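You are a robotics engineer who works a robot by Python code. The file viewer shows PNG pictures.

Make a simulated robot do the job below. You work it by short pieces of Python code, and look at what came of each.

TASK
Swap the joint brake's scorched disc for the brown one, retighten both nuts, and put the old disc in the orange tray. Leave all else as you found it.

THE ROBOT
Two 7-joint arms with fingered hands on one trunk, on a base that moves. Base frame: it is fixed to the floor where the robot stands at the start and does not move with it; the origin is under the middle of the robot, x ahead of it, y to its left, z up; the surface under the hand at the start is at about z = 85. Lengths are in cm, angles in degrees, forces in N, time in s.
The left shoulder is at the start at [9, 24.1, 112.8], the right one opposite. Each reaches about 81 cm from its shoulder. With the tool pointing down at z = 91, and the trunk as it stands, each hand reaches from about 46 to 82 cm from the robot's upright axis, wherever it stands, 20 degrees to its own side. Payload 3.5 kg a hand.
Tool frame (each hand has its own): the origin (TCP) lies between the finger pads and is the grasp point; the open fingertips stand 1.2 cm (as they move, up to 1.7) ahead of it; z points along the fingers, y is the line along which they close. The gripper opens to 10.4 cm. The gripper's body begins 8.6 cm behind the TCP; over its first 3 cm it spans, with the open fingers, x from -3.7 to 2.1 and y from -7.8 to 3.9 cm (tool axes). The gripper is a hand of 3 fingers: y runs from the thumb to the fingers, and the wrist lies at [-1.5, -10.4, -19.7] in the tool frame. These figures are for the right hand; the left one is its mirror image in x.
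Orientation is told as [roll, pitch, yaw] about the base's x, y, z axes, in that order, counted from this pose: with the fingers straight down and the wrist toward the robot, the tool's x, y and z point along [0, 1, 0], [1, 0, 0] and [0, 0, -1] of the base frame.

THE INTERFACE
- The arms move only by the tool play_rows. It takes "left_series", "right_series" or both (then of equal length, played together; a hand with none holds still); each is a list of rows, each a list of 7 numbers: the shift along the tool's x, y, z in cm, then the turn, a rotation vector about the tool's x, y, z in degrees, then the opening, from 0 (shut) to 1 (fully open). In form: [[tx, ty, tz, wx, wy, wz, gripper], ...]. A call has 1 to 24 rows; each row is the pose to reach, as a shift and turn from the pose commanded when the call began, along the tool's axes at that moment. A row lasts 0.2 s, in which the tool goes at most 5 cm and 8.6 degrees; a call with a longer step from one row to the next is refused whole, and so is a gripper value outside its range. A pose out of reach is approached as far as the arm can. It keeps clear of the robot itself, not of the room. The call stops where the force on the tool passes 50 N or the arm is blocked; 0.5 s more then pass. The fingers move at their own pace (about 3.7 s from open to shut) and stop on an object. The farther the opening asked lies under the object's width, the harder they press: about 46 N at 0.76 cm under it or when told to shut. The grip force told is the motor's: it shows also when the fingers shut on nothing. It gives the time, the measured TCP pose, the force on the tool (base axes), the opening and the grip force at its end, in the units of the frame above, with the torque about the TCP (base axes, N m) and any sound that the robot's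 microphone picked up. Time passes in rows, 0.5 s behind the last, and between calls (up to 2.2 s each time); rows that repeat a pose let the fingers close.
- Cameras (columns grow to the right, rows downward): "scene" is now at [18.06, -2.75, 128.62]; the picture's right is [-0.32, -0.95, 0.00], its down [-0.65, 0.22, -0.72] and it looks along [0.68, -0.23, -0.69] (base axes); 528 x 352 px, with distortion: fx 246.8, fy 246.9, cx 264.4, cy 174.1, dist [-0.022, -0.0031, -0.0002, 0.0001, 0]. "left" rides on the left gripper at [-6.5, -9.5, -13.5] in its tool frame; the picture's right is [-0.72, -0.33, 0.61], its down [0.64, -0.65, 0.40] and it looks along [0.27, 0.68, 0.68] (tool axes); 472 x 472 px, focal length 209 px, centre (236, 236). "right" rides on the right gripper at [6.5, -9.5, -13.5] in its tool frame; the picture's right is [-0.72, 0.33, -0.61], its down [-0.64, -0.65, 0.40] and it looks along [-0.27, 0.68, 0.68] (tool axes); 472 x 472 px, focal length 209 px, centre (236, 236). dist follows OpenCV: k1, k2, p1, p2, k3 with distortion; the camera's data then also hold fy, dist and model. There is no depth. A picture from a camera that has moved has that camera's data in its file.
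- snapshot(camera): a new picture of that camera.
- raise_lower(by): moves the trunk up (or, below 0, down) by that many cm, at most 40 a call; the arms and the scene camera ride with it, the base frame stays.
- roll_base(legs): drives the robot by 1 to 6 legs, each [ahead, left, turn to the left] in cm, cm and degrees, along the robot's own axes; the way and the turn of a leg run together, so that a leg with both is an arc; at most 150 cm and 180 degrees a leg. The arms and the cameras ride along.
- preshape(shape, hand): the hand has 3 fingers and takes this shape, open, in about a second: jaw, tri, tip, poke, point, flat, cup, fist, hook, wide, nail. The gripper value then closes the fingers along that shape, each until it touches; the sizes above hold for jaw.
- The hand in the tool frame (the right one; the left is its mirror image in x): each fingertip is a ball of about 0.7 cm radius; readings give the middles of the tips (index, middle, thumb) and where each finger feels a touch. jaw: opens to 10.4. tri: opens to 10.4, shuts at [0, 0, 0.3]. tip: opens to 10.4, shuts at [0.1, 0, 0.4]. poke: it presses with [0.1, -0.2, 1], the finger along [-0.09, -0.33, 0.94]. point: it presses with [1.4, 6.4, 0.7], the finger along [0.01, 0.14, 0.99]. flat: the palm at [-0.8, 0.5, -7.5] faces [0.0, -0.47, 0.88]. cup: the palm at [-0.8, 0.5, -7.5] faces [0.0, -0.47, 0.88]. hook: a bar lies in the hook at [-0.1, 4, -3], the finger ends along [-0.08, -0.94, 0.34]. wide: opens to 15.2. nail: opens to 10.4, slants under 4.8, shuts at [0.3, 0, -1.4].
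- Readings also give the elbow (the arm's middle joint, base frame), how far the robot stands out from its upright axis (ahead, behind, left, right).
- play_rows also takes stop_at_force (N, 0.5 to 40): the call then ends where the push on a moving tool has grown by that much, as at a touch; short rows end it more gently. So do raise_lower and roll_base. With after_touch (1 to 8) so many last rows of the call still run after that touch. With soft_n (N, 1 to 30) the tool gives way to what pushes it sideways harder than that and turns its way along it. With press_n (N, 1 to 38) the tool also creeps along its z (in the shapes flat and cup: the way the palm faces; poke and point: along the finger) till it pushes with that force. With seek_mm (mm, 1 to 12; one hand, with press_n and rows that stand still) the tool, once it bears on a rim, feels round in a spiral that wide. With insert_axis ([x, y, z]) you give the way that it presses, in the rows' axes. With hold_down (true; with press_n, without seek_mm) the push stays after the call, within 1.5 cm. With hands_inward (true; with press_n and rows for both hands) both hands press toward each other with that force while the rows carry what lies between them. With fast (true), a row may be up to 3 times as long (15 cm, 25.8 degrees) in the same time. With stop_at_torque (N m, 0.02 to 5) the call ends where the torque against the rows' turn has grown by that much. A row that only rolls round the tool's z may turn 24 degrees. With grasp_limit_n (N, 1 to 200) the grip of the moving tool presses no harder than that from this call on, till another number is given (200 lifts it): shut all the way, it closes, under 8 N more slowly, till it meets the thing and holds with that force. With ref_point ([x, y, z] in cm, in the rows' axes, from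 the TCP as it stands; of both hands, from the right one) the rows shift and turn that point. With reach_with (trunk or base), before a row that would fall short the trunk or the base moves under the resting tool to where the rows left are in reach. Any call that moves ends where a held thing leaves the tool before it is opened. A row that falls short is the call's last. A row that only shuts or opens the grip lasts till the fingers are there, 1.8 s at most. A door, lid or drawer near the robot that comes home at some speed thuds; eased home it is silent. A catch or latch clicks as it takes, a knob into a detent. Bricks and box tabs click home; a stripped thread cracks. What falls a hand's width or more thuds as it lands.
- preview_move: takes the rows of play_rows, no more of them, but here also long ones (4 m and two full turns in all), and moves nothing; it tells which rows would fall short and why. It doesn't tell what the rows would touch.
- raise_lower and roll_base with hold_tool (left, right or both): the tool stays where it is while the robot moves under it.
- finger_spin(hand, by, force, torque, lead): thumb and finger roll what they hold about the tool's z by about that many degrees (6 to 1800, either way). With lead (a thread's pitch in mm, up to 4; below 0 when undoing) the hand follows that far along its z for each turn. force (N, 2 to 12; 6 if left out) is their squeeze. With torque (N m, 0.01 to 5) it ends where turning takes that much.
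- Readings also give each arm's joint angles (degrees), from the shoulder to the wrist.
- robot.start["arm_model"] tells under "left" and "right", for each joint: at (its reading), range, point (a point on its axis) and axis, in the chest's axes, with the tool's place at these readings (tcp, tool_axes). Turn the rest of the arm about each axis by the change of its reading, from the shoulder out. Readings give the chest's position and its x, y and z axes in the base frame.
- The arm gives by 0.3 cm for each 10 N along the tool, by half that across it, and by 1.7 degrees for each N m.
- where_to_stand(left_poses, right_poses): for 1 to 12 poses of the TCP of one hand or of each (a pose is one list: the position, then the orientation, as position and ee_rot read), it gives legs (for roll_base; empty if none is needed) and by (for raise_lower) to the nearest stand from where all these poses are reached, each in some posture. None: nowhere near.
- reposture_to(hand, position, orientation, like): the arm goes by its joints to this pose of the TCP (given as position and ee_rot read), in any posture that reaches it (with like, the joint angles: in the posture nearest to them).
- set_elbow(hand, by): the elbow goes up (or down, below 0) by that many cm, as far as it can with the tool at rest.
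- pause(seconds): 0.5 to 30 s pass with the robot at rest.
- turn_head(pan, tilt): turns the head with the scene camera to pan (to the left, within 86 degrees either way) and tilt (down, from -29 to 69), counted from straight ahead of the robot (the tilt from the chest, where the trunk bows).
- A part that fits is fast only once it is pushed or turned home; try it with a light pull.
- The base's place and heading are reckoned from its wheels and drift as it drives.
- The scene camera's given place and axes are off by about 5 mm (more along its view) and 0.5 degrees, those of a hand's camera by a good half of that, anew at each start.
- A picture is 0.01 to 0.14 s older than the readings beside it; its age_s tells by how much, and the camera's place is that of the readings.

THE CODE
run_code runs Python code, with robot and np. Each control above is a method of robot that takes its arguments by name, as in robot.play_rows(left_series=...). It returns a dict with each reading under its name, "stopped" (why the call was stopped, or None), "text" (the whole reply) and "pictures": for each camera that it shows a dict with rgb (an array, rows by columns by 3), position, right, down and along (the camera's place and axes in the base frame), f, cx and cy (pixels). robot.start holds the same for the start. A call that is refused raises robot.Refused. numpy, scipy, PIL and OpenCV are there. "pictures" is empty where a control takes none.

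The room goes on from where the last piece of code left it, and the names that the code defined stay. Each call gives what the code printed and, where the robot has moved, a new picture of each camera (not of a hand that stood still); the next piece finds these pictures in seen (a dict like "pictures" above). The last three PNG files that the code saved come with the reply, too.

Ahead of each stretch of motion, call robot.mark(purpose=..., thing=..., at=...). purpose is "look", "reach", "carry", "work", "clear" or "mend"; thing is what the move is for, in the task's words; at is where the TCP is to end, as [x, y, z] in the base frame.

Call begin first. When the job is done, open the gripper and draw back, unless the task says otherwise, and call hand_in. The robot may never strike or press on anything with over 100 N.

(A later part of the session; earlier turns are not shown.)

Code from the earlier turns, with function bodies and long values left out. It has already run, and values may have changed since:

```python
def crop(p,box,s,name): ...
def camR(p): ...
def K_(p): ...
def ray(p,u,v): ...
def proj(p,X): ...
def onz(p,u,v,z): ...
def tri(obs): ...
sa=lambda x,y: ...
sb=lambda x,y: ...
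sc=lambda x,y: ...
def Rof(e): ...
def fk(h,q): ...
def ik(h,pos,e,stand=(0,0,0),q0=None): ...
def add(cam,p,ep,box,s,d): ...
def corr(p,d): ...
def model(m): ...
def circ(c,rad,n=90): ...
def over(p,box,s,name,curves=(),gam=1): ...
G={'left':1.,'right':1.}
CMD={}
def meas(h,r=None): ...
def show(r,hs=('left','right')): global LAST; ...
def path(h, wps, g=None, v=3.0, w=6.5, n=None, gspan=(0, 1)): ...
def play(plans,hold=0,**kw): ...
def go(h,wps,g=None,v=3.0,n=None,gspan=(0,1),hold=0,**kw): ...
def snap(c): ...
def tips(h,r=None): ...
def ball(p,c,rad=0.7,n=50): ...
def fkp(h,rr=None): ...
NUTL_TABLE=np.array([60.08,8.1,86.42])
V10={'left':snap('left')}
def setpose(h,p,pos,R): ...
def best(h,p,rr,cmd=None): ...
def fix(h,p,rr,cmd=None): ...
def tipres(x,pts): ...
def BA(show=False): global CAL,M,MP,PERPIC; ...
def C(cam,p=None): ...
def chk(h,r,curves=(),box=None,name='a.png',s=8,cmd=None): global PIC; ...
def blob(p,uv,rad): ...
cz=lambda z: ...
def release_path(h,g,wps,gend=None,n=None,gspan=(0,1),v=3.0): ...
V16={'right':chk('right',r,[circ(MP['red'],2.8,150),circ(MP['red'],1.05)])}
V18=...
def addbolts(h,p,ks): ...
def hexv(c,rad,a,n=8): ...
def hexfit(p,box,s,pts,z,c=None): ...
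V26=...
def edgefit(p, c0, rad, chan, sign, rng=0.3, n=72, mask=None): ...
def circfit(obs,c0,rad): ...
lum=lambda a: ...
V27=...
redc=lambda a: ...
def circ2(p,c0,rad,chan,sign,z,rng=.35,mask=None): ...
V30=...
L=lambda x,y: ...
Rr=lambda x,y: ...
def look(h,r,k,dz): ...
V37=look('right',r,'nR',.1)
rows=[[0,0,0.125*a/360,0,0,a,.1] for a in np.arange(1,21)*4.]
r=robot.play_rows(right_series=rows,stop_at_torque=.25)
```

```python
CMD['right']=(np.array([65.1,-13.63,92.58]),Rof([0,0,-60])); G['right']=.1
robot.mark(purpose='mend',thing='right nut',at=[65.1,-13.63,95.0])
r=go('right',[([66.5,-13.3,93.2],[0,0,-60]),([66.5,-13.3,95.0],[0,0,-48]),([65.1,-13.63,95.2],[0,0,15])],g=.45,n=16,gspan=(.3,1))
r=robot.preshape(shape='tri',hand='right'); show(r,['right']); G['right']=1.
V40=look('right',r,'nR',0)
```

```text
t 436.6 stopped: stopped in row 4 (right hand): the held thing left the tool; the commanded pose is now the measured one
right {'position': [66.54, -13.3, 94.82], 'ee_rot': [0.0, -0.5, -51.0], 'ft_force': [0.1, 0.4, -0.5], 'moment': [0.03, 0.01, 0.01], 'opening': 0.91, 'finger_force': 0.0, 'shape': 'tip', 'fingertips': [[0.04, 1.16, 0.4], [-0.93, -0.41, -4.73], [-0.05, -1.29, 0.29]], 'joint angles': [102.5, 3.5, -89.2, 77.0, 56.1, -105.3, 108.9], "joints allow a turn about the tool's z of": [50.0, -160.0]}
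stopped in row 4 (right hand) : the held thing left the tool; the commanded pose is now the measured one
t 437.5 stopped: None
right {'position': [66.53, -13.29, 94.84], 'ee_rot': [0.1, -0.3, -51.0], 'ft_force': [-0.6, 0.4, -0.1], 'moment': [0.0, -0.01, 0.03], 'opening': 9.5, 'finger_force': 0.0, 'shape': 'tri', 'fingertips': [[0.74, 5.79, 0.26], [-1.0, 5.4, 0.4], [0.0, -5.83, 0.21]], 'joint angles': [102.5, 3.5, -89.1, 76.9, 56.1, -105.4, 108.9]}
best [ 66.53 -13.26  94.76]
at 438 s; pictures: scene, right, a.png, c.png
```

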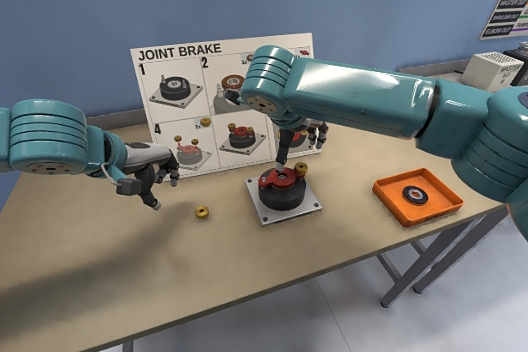

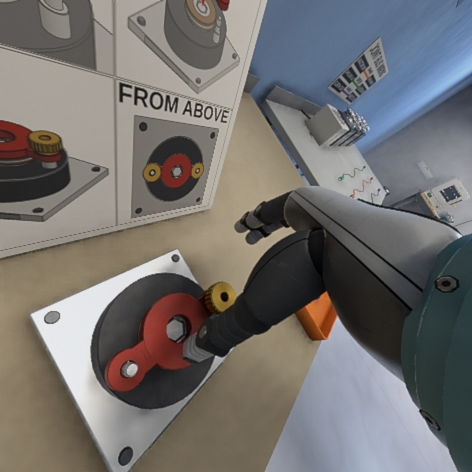

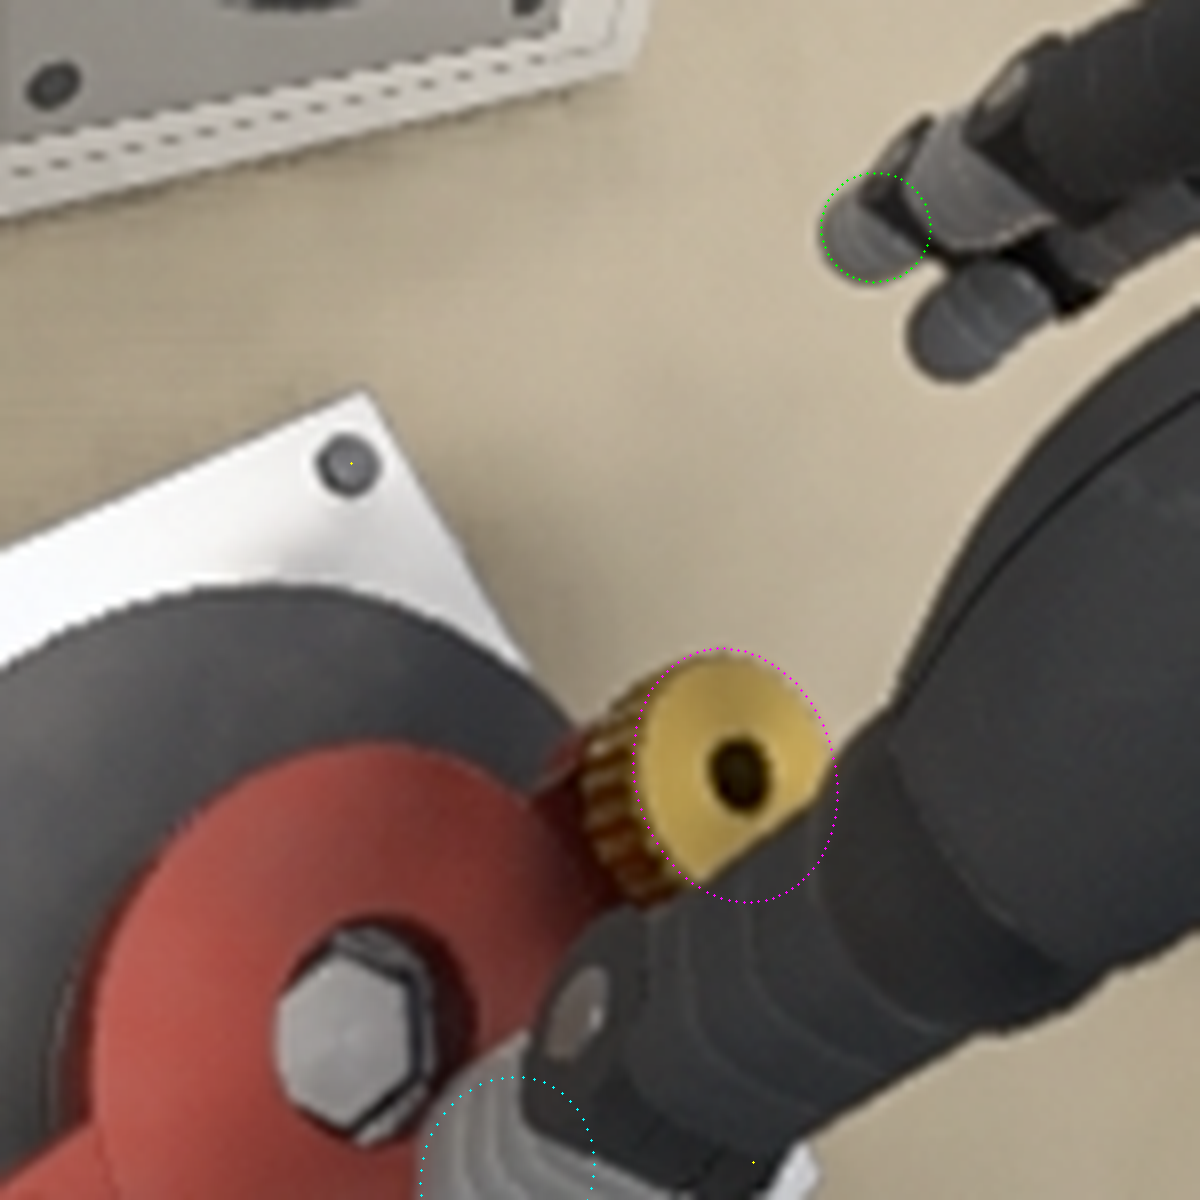

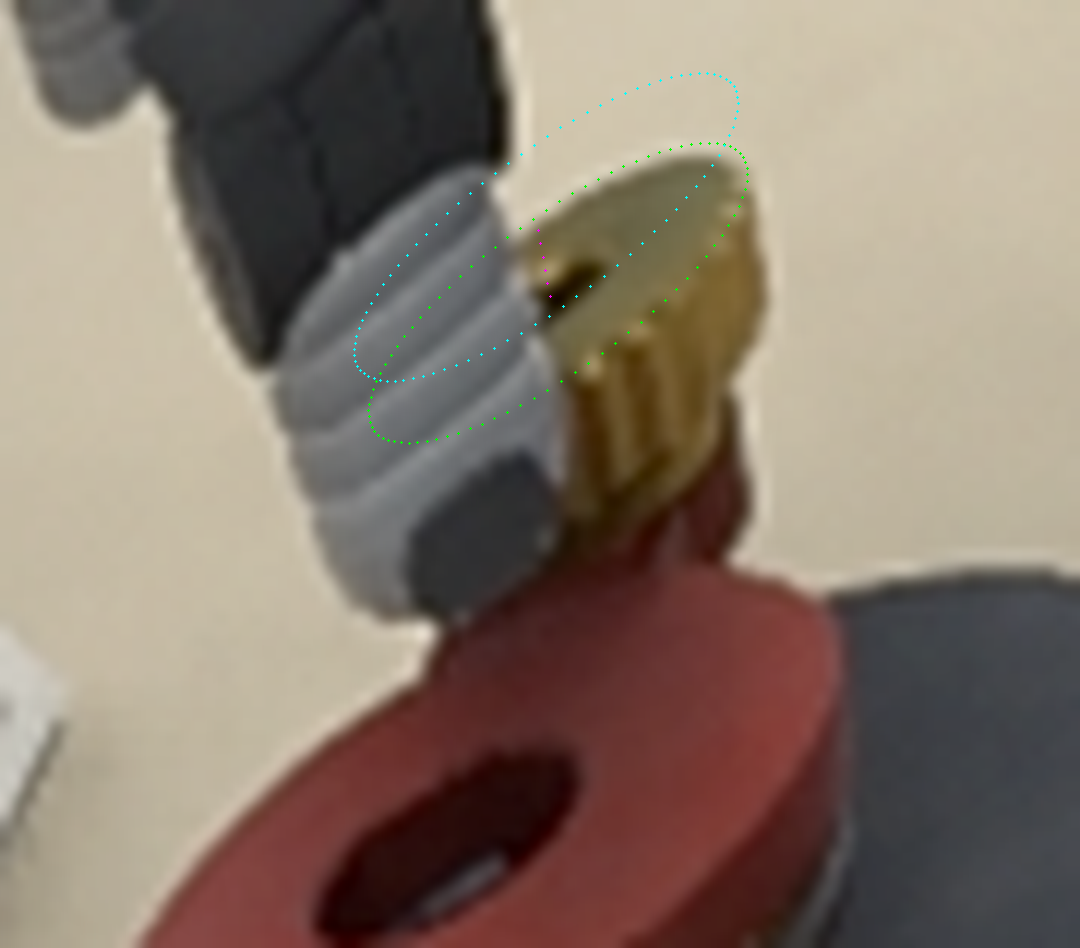

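```python
CMD['right']=(V40['right']['fixed'][0],meas('right')[1])
robot.mark(purpose='mend',thing='right nut',at=[65.1,-13.63,92.6])
r=go('right',[([65.1,-13.62,94.0],[0,0,0]),([65.08,-13.62,92.62],[0,0,25])],g=.40,n=14,stop_at_force=6)
V41=look('right',r,'nR',0)
```

```text
t 441.3 stopped: None
right {'position': [64.96, -13.58, 92.73], 'ee_rot': [0.0, -0.4, 25.2], 'ft_force': [-0.1, 0.0, 0.3], 'moment': [0.01, 0.03, 0.02], 'opening': 3.83, 'finger_force': 0.0, 'shape': 'tri', 'fingertips': [[0.78, 2.42, 0.29], [-0.91, 2.44, 0.19], [0.13, -2.22, 0.23]], 'touch': [None, None, [-0.03, -1.48, 0.2]], 'joint angles': [98.8, 28.0, -88.1, 96.6, 65.6, -60.5, 39.0], "joints allow a turn about the tool's z of": [130.0, -90.0]}
best [ 65.11 -13.64  92.61]
at 441 s; pictures: scene, right, a.png, c.png
```

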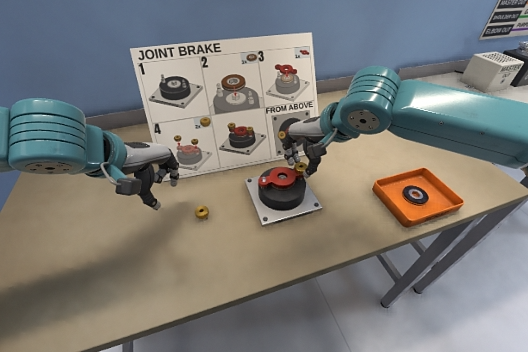

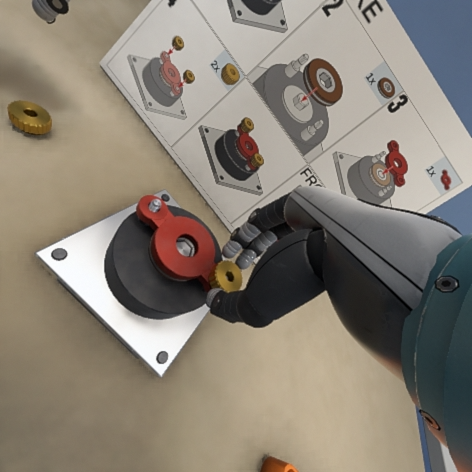

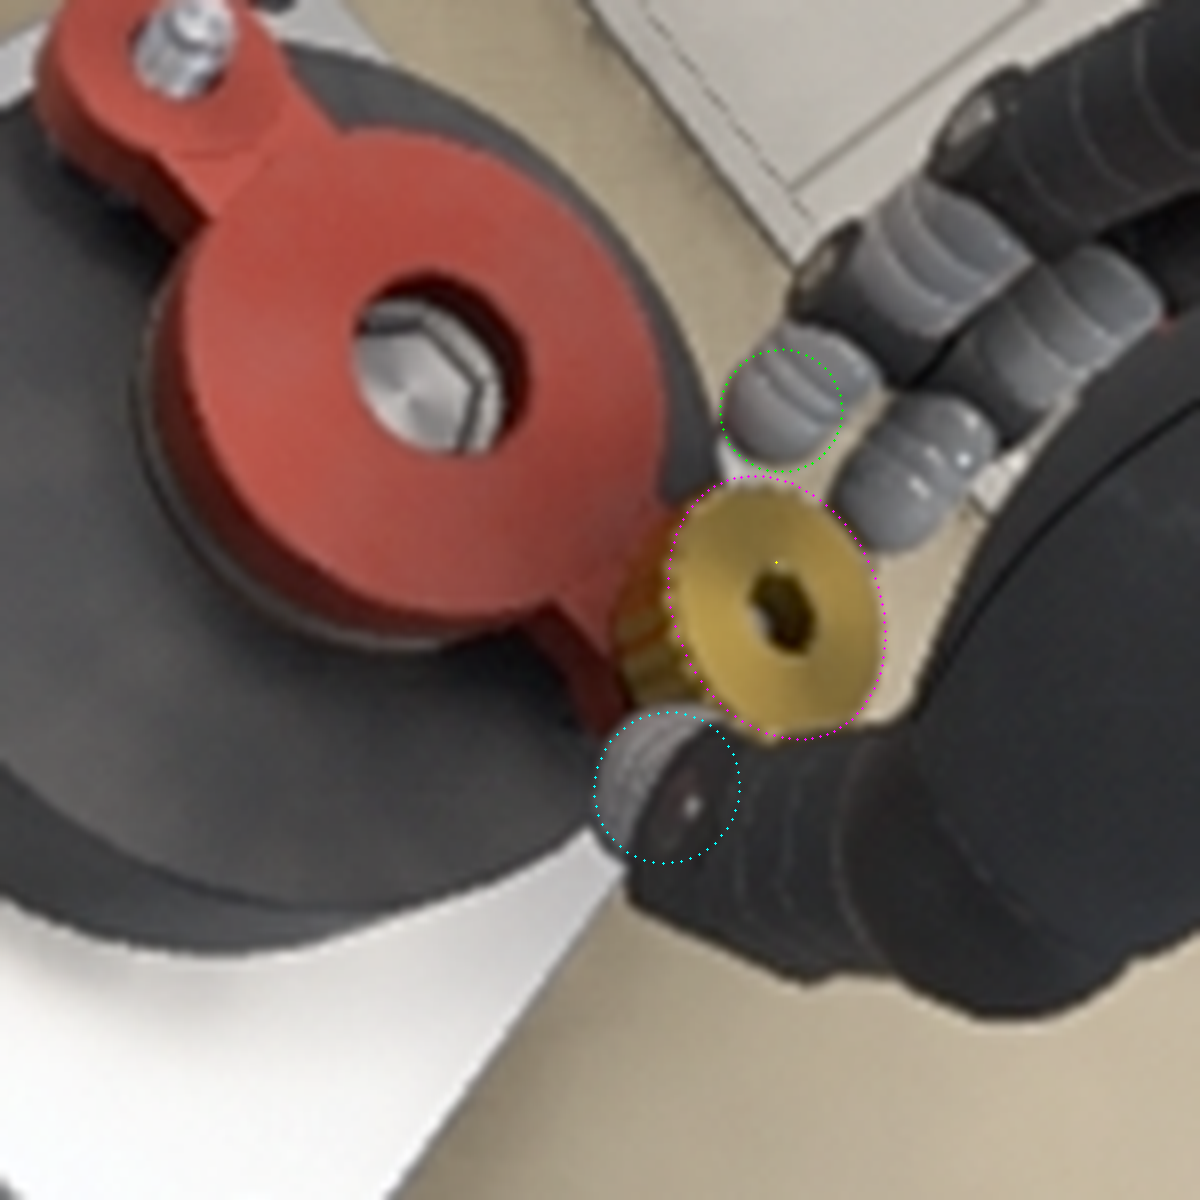

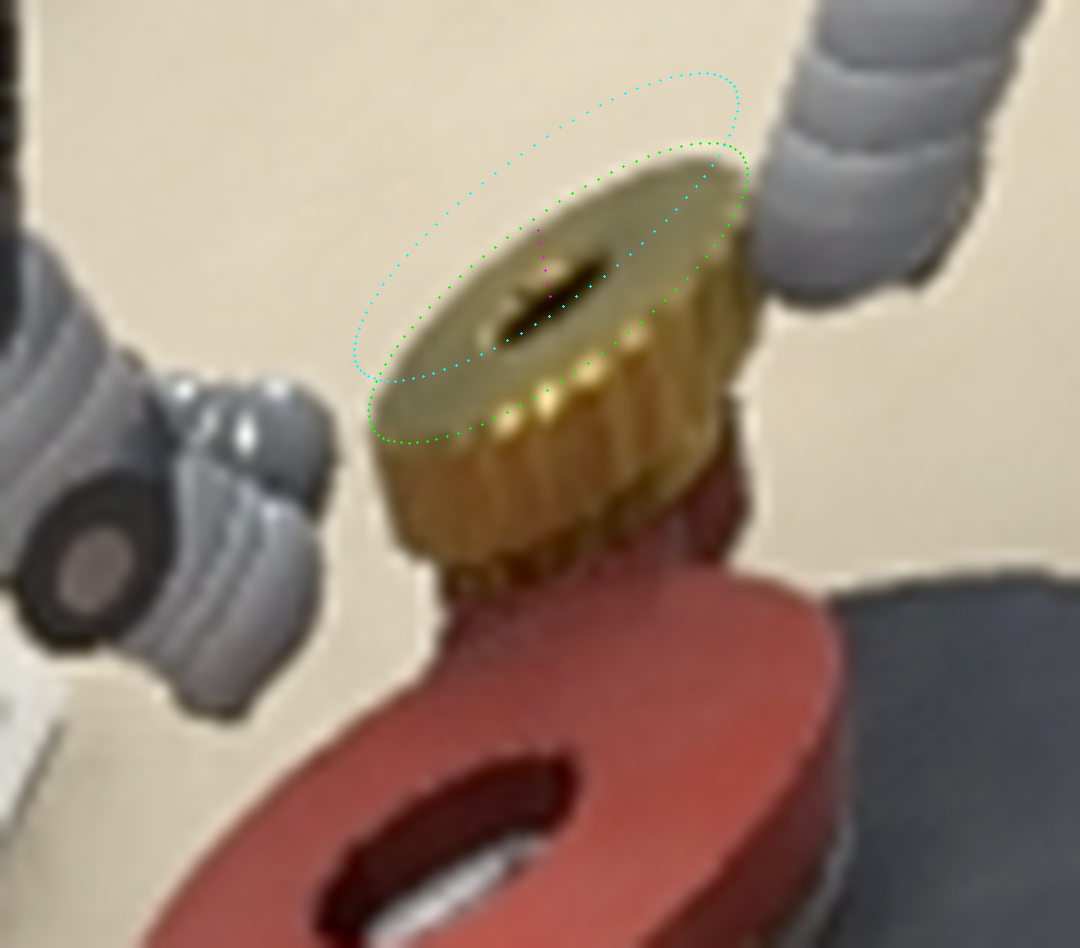

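```python
robot.mark(purpose='work',thing='right nut',at=[64.9,-13.72,92.5])
r=go('right',[(CMD['right'][0]+CMD['right'][1]@[0,-.2,.1],[0,0,25])],g=0.15,n=1,hold=2,grasp_limit_n=15)
if all(t is not None for t in r['right_touch']):
    rows=[[0,0,0.125*a/360,0,0,a,.15] for a in np.arange(1,9)*3.]
    r=robot.play_rows(right_series=rows,stop_at_torque=.2,ref_point=[0,.13,0]); show(r,['right'])
V42=look('right',r,'nR',0)
```

```text
t 442.4 stopped: None
right {'position': [64.87, -13.8, 92.48], 'ee_rot': [0.0, -0.5, 24.8], 'ft_force': [-0.5, -1.8, 0.3], 'mean force': [-0.64, -0.34, 0.15], 'moment': [0.01, -0.04, -0.05], 'opening': 2.42, 'finger_force': 15.6, 'shape': 'tri', 'fingertips': [[0.89, 1.83, 0.41], [-0.88, 1.72, 0.26], [0.02, -1.78, 0.21]], 'touch': [[0.63, 1.36, 0.49], [-0.72, 1.38, 0.29], [0.03, -1.27, 0.26]], 'joint angles': [98.7, 28.4, -88.2, 97.2, 65.2, -60.5, 39.4], "joints allow a turn about the tool's z of": [130.0, -90.0]}
t 444.7 stopped: stopped in row 7 (right hand): the torque grew by the amount asked; the commanded pose is now the measured one
right {'position': [64.84, -13.68, 92.57], 'ee_rot': [0.0, -0.3, 8.3], 'ft_force': [-0.3, -1.3, 0.0], 'moment': [0.0, -0.03, 0.18], 'opening': 2.18, 'finger_force': 15.3, 'shape': 'tri', 'fingertips': [[1.0, 1.79, 0.34], [-0.88, 1.72, 0.26], [-0.31, -1.7, 0.2]], 'touch': [[0.69, 1.42, 0.46], [-0.66, 1.26, 0.34], [-0.13, -1.29, 0.16]], 'joint angles': [99.3, 25.3, -89.5, 99.4, 56.3, -69.9, 61.3], "joints allow a turn about the tool's z of": [120.0, -110.0]}
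stopped in row 7 (right hand) : the torque grew by the amount asked; the commanded pose is now the measured one
best [ 64.86 -13.7   92.47]
at 445 s; pictures: scene, right, a.png, c.png
```

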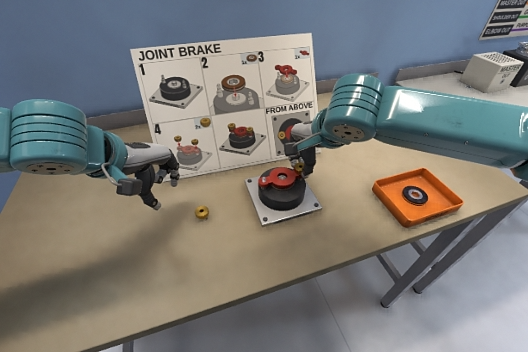

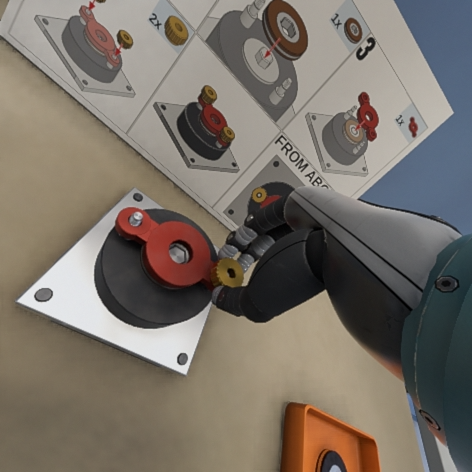

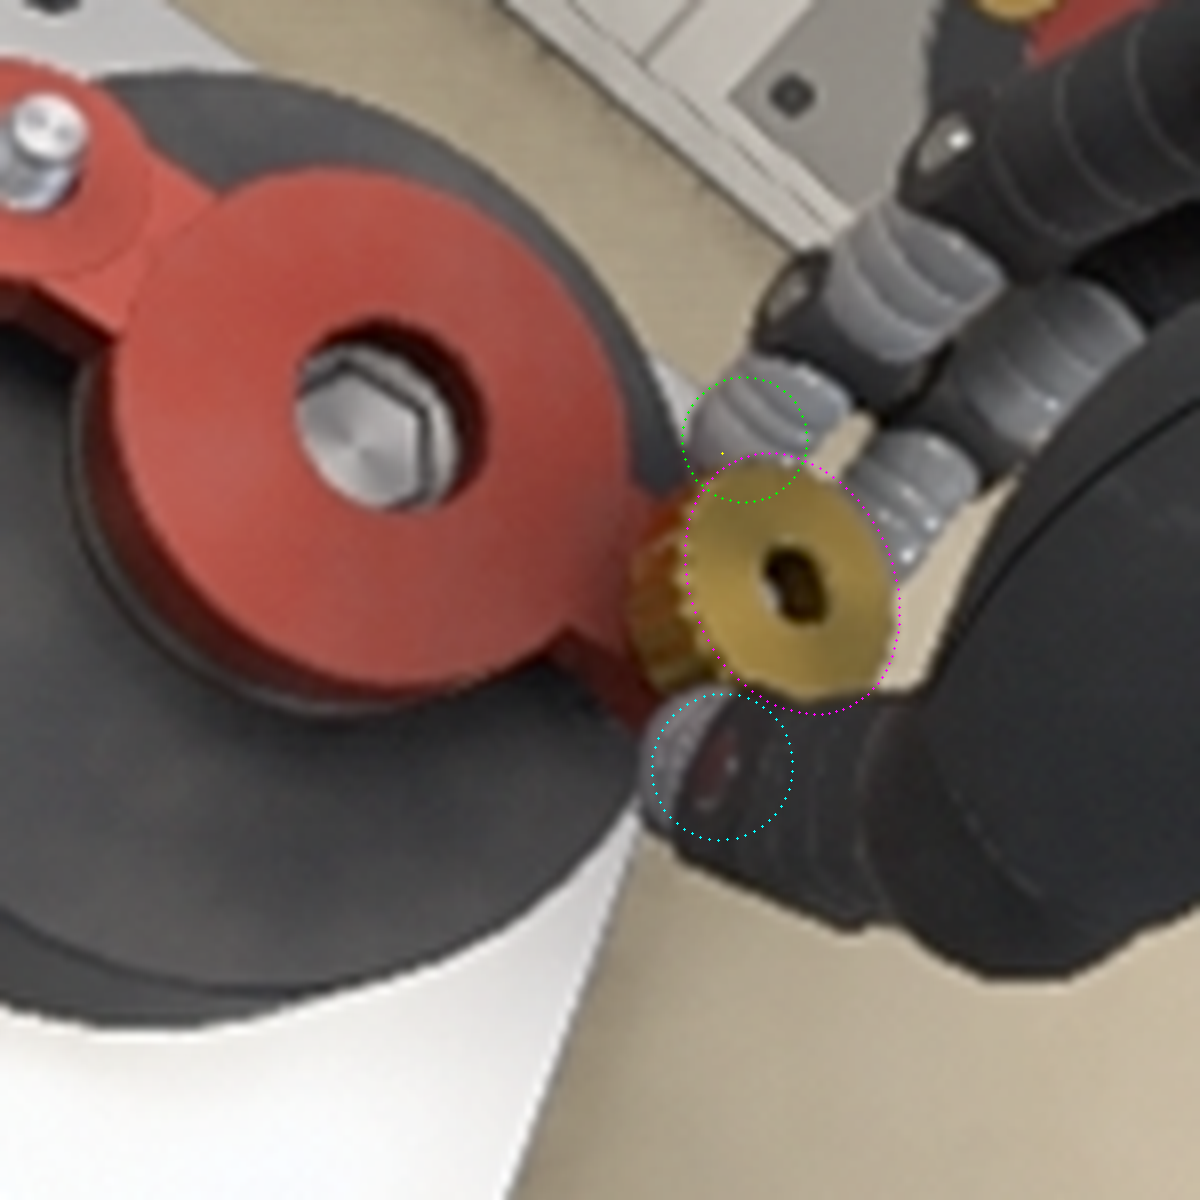

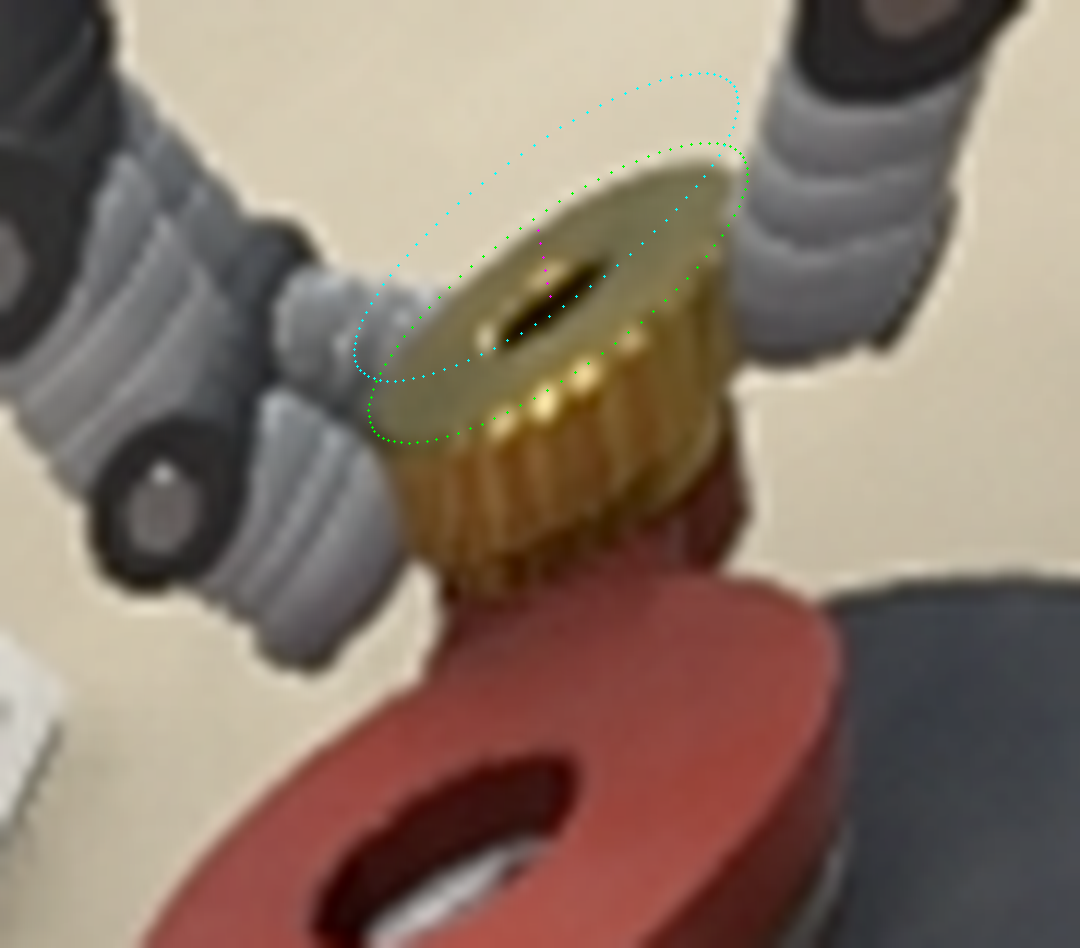

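```python
obs=[]; g0=np.array([60.0,8.1,86.5])
for h,V in [('left',V30),('left',V27),('left',V26),('left',V10),('right',V30),('right',V16),('right',V18)]:
    p=C(h,V[h]); uv=proj(p,g0)[0]; rad=int(max(4,209*.95/np.dot(g0-p['position'],p['along'])*.8))
    try: b=blob(p,uv,rad); obs.append((p,*b)); print(uv,np.array(b))
    except Exception as e: print(e)
NL_,res=tri(obs); print(NL_,res)
CMD['right']=(V42['right']['fixed'][0],meas('right')[1])
robot.mark(purpose='clear',thing='right nut',at=[57.5,-31,96])
r=play({'right':release_path('right',.5,[(CMD['right'][0]+[0,0,3],[0,0,9]),([57.5,-31,96],[0,0,25])],gend=.8,n=11,gspan=(.3,1))})
tg=NL_+Rof([0,0,0])@[0,-.18,0.3]
assert np.linalg.norm(tg-NUTL_TABLE)<.7
robot.mark(purpose='reach',thing='left nut',at=list(map(float,tg)))
r=robot.preshape(shape='tri',hand='left'); LAST=r; G['left']=1.
CMD['left']=best('left',snap('left'),r)
r=go('left',[(tg+[0,.3,3.3],[0,0,-4]),(tg+[0,0,.15],[0,0,0])],g=.48,n=10,gspan=(0,.85))
V43={'left':chk('left',r,[circ(NL_,1.4)]),'right':fix('right',snap('right'),r)}; R43=r
```

```text
[310.25 245.87] [309.53 245.5 ]
[158.48 423.85] [158.05 423.25]
[169.36 418.97] [169.08 418.32]
[267.54 286.14] [266.74 285.76]
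[ 22.07 171.34] [ 22.45 170.11]
[ 16.86 151.03] [ 17.3  150.15]
[ 20.1  176.43] [ 20.96 175.64]
[60.06  8.13 86.54] [array([-0.1,  0.2]), array([-0.1,  0. ]), array([-0.3,  0.1]), array([ 0.1, -0.2]), array([0.2, 0.5]), array([0.2, 0. ]), array([-0.3,  0. ])]
t 448.7 stopped: None
right {'position': [57.39, -30.75, 95.88], 'ee_rot': [0.2, 0.0, 24.4], 'ft_force': [0.1, -0.2, -0.7], 'moment': [-0.01, -0.03, -0.02], 'opening': 8.15, 'finger_force': 0.0, 'shape': 'tri', 'fingertips': [[0.94, 4.88, 0.41], [-0.88, 4.86, 0.39], [-0.12, -4.85, 0.3]], 'joint angles': [99.0, 61.2, -82.6, 113.3, 79.5, -60.4, 20.2], "joints allow a turn about the tool's z of": [160.0, -170.0]}
t 452.1 stopped: None
left {'position': [59.9, 8.14, 86.48], 'ee_rot': [-0.2, 0.1, -0.1], 'ft_force': [0.0, -0.1, -0.3], 'moment': [0.04, 0.0, 0.02], 'opening': 4.86, 'finger_force': 0.1, 'shape': 'tri', 'fingertips': [[-0.84, 3.02, 0.37], [0.91, 3.07, 0.41], [-0.03, -3.28, 0.31]], 'joint angles': [110.9, 42.1, -116.2, 127.6, 46.0, -77.0, 106.2], "joints allow a turn about the tool's z of": [60.0, -90.0]}
best [59.84  8.11 86.48]
at 452 s; pictures: scene, right, left, a.png
```

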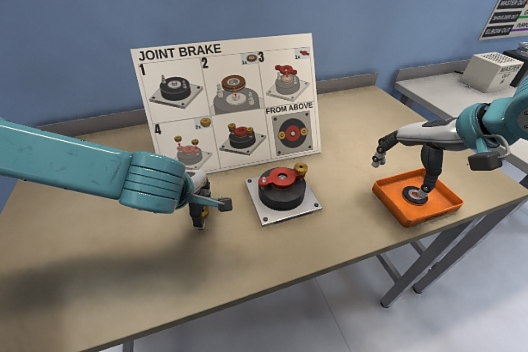

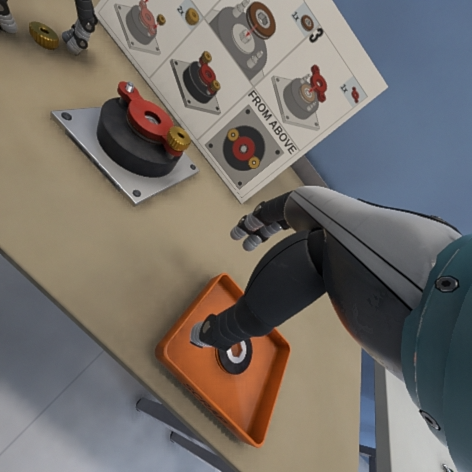

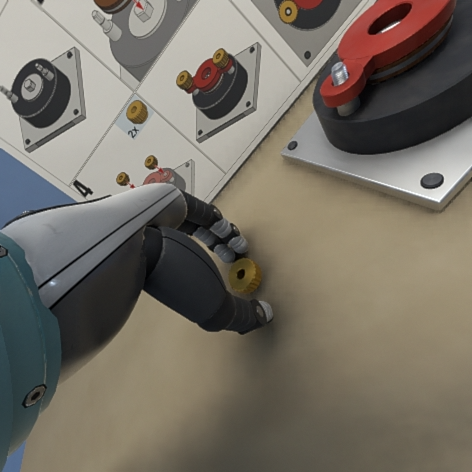

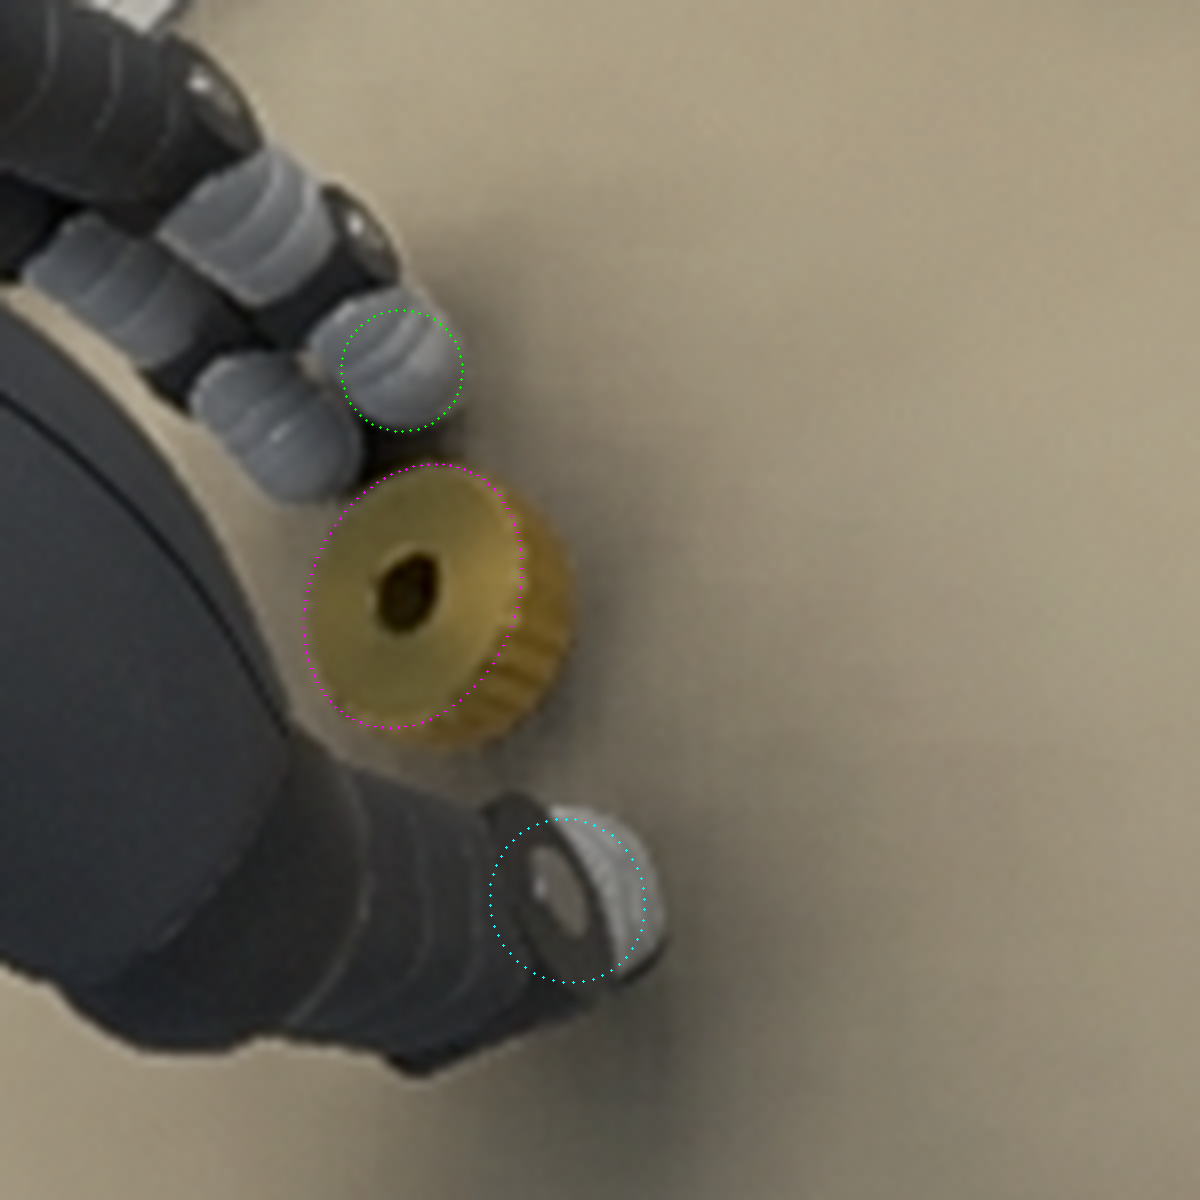

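```python
tg=CMD['left'][0]+[.08,.02,-.15]
r=go('left',[(tg,[0,0,0])],g=0.15,n=1,hold=2,grasp_limit_n=8)
V44={'left':chk('left',r,[circ(NL_,1.4)],name='b.png')}; R44=r
if r['left_finger_force']>5 and r['left_opening']>1.8 and all(t is not None for t in r['left_touch']):
    sL=MP['nL']*[1,1,0]-Rof([0,0,45])@[0,.14,0]
    robot.mark(purpose='carry',thing='left nut',at=[63.02,-5.57,93.1])
    r=go('left',[(tg+[0,0,3.5],[0,0,4]),([61,4,94.3],[0,0,22]),(sL+[-.2,1,94.8],[0,0,43]),(sL+[0,0,94.1],[0,0,45])],n=14)
    V45={'left':chk('left',r,[circ(MP['nL']*[1,1,0]+[0,0,94.3],1.4),np.array([MP[k] for k in ('FL','FR','NL','NR')])],box=(190,190,430,430),s=5),'right':fix('right',snap('right'),r)}; R45=r
    over(C('right',V45['right']),(50,35,210,210),7,'c.png',[circ(MP['nL']*[1,1,0]+[0,0,94.3],1.4),np.array([MP[k] for k in ('FL','FR','NL','NR')])])
```

```text
t 453.3 stopped: None
left {'position': [59.93, 8.01, 86.31], 'ee_rot': [-0.2, 0.1, -0.2], 'ft_force': [-0.3, 1.1, 0.2], 'mean force': [0.29, -0.26, 0.14], 'moment': [-0.02, 0.0, 0.02], 'opening': 2.46, 'finger_force': 5.6, 'shape': 'tri', 'fingertips': [[-0.92, 1.75, 0.36], [0.88, 1.83, 0.43], [0.0, -2.13, 0.34]], 'touch': [[-0.64, 1.13, 0.45], [0.65, 1.23, 0.42], [0.13, -1.52, 0.26]], 'joint angles': [110.7, 42.0, -116.3, 127.4, 45.8, -76.8, 106.1], "joints allow a turn about the tool's z of": [60.0, -90.0]}
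best [59.95  8.04 86.33]
t 456.5 stopped: None
left {'position': [62.95, -5.66, 94.06], 'ee_rot': [0.0, 0.0, 44.8], 'ft_force': [0.2, -0.3, -1.0], 'moment': [-0.03, 0.02, 0.0], 'opening': 2.18, 'finger_force': 7.9, 'shape': 'tri', 'fingertips': [[-0.92, 1.75, 0.36], [0.91, 1.75, 0.44], [-0.17, -1.98, 0.28]], 'touch': [[-0.58, 1.3, 0.4], [0.65, 1.35, 0.42], [-0.03, -1.5, 0.32]], 'joint angles': [112.5, 2.5, -103.1, 84.0, 76.2, -104.9, 133.0], "joints allow a turn about the tool's z of": [210.0, -70.0]}
best [62.93 -5.67 94.05]
at 457 s; pictures: scene, left, b.png, a.png, c.png
```

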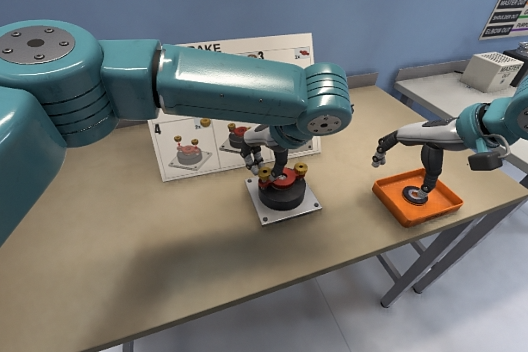

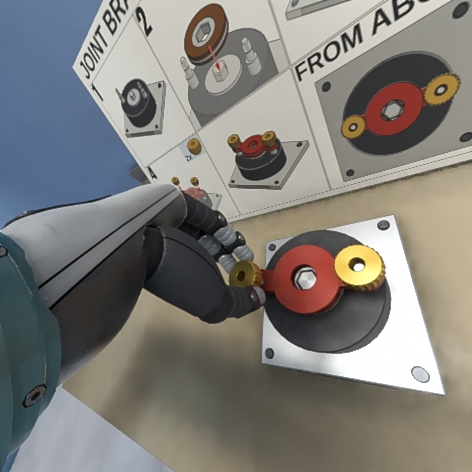

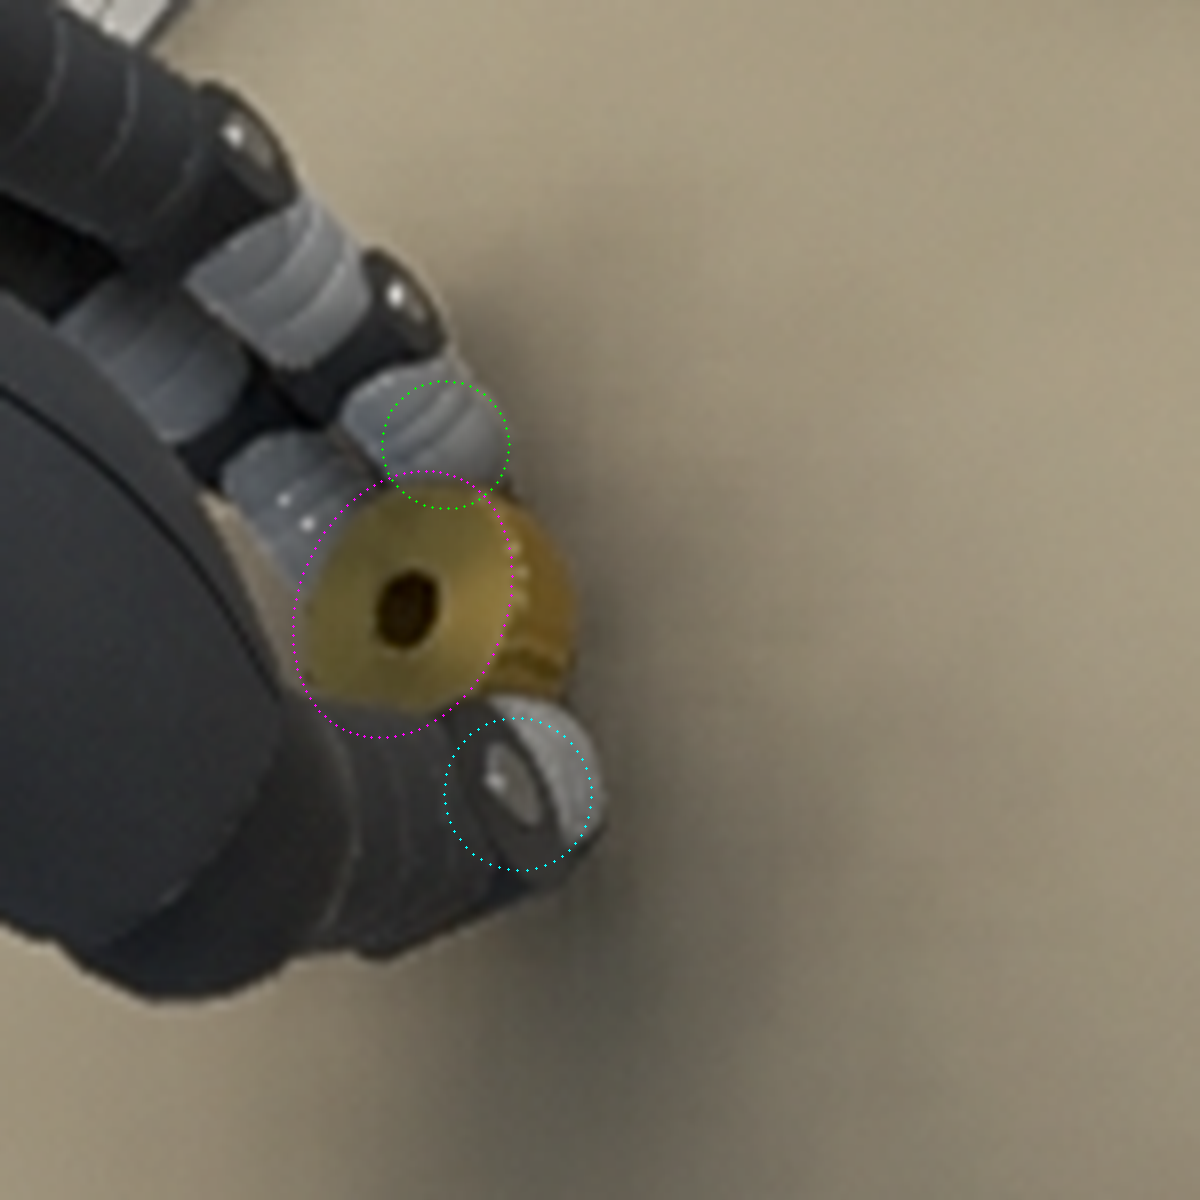

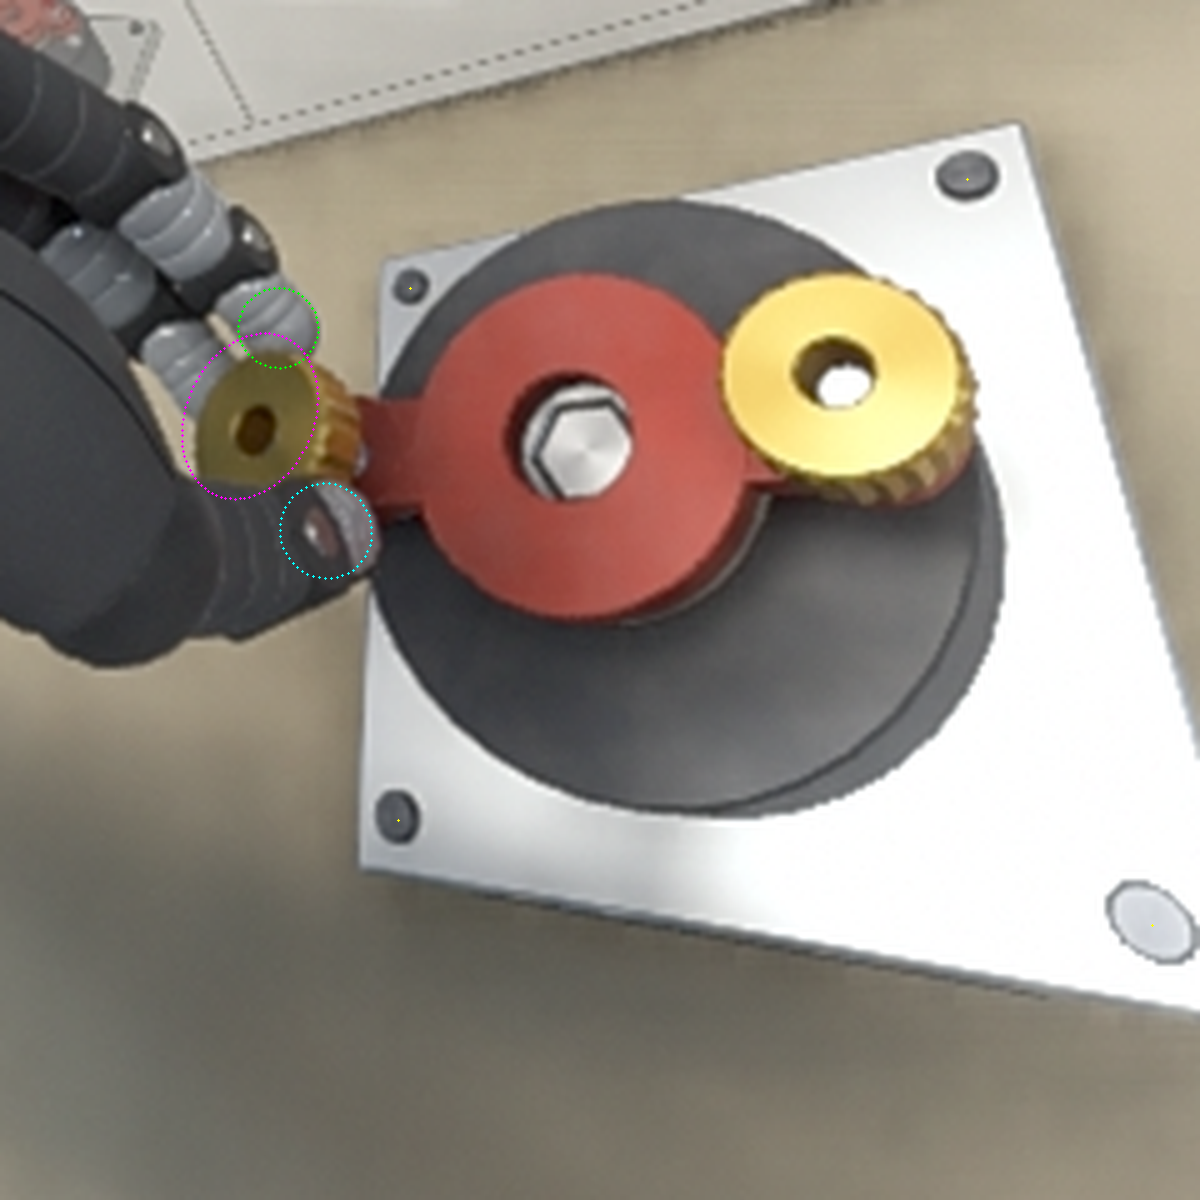

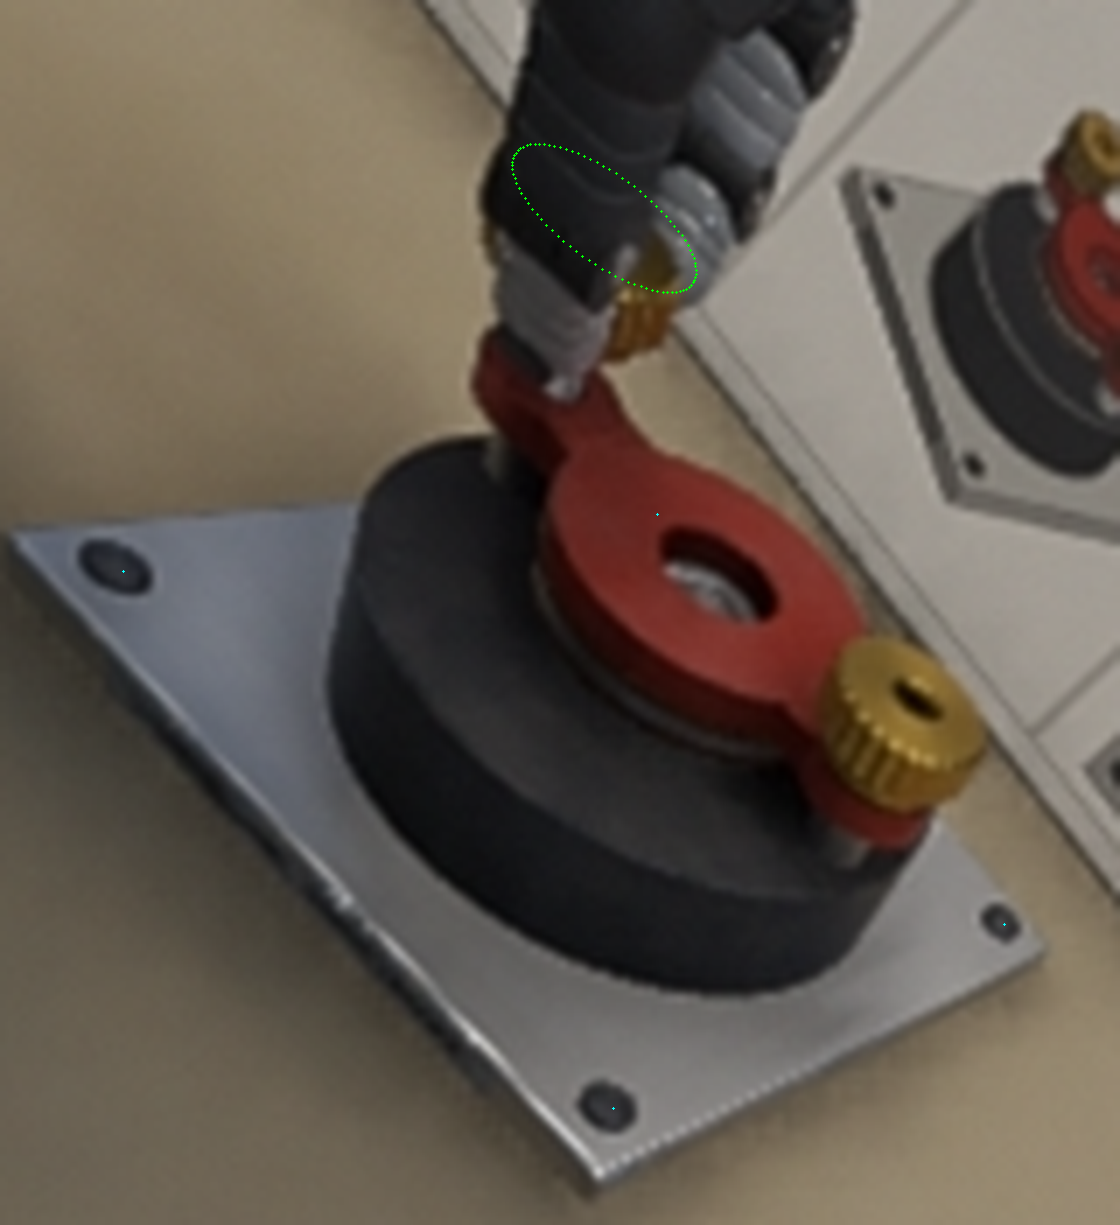

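```python
add('left',V45['left'],1,(190,190),5,dict(FL=(410,285),FR=(967,174),NL=(397,816),NR=(1151,922),nR=(834,373)))
add('right',V45['right'],1,(50,35),7,dict(NL=(116,567),NR=(608,1107),FR=(999,922)))
BA()
pl=C('left',V45['left'])
for z in (94.15,94.25,94.35): print(z,onz(pl,190+255/5-.5,190+430/5-.5,z)-MP['nL'])
print(PERPIC[id(V45['left'])])
V45['scene']=snap('scene'); ps=C('scene',V45['scene'])
over(ps,(240,145,330,230),12,'a.png',[circ(MP['nL']*[1,1,0]+[0,0,94.25],1.4),np.array([MP[k] for k in ('FL','FR','NL','NR','nR')]+[MP['nL']*[1,1,0]+[0,0,94.25]])],gam=.8)
print(robot.preview_move(left_series=[[0,0,1,0,0,a,.15] for a in range(0,180,15)])['text'])
```

```text
model [64.1  -9.55 13.47  5.89 86.1   4.19 92.84 91.16] 
 sd [0.03 0.03 0.08 0.01 0.11 0.01 0.11 0.11] rms 0.3968988926542959
{'scene': array([ 0.01,  0.57, -0.04, -0.22, -0.21,  0.01]), 'right': array([ 0.12,  0.03, -0.21, -0.21,  0.13,  0.06]), 'left': array([-0.01,  0.15,  0.15, -0.03,  0.07, -0.2 ])} [0.04 0.01 0.12]
{'nL': array([63.12, -5.47, 92.84]), 'nR': array([ 65.07, -13.62,  92.84]), 'red': array([64.1 , -9.55, 91.16]), 'cBR': array([ 78.12, -22.53,  85.51]), 'cBL': array([71.54, 18.89, 84.63]), 'cTR': array([ 93.11, -19.96, 111.4 ])}
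94.15 [-0.27 -0.2   1.31]
94.25 [-0.29 -0.28  1.41]
94.35 [-0.31 -0.37  1.51]
[ 0.05  0.04  0.02 -0.08 -0.06  0.01]
every row is in reach
left fingertips at the last pose, as now bent (base frame): [[61.4, -6.6, 92.7], [62.9, -7.5, 92.7], [63.9, -3.8, 92.8]]
at 457 s; pictures: scene, a.png
```

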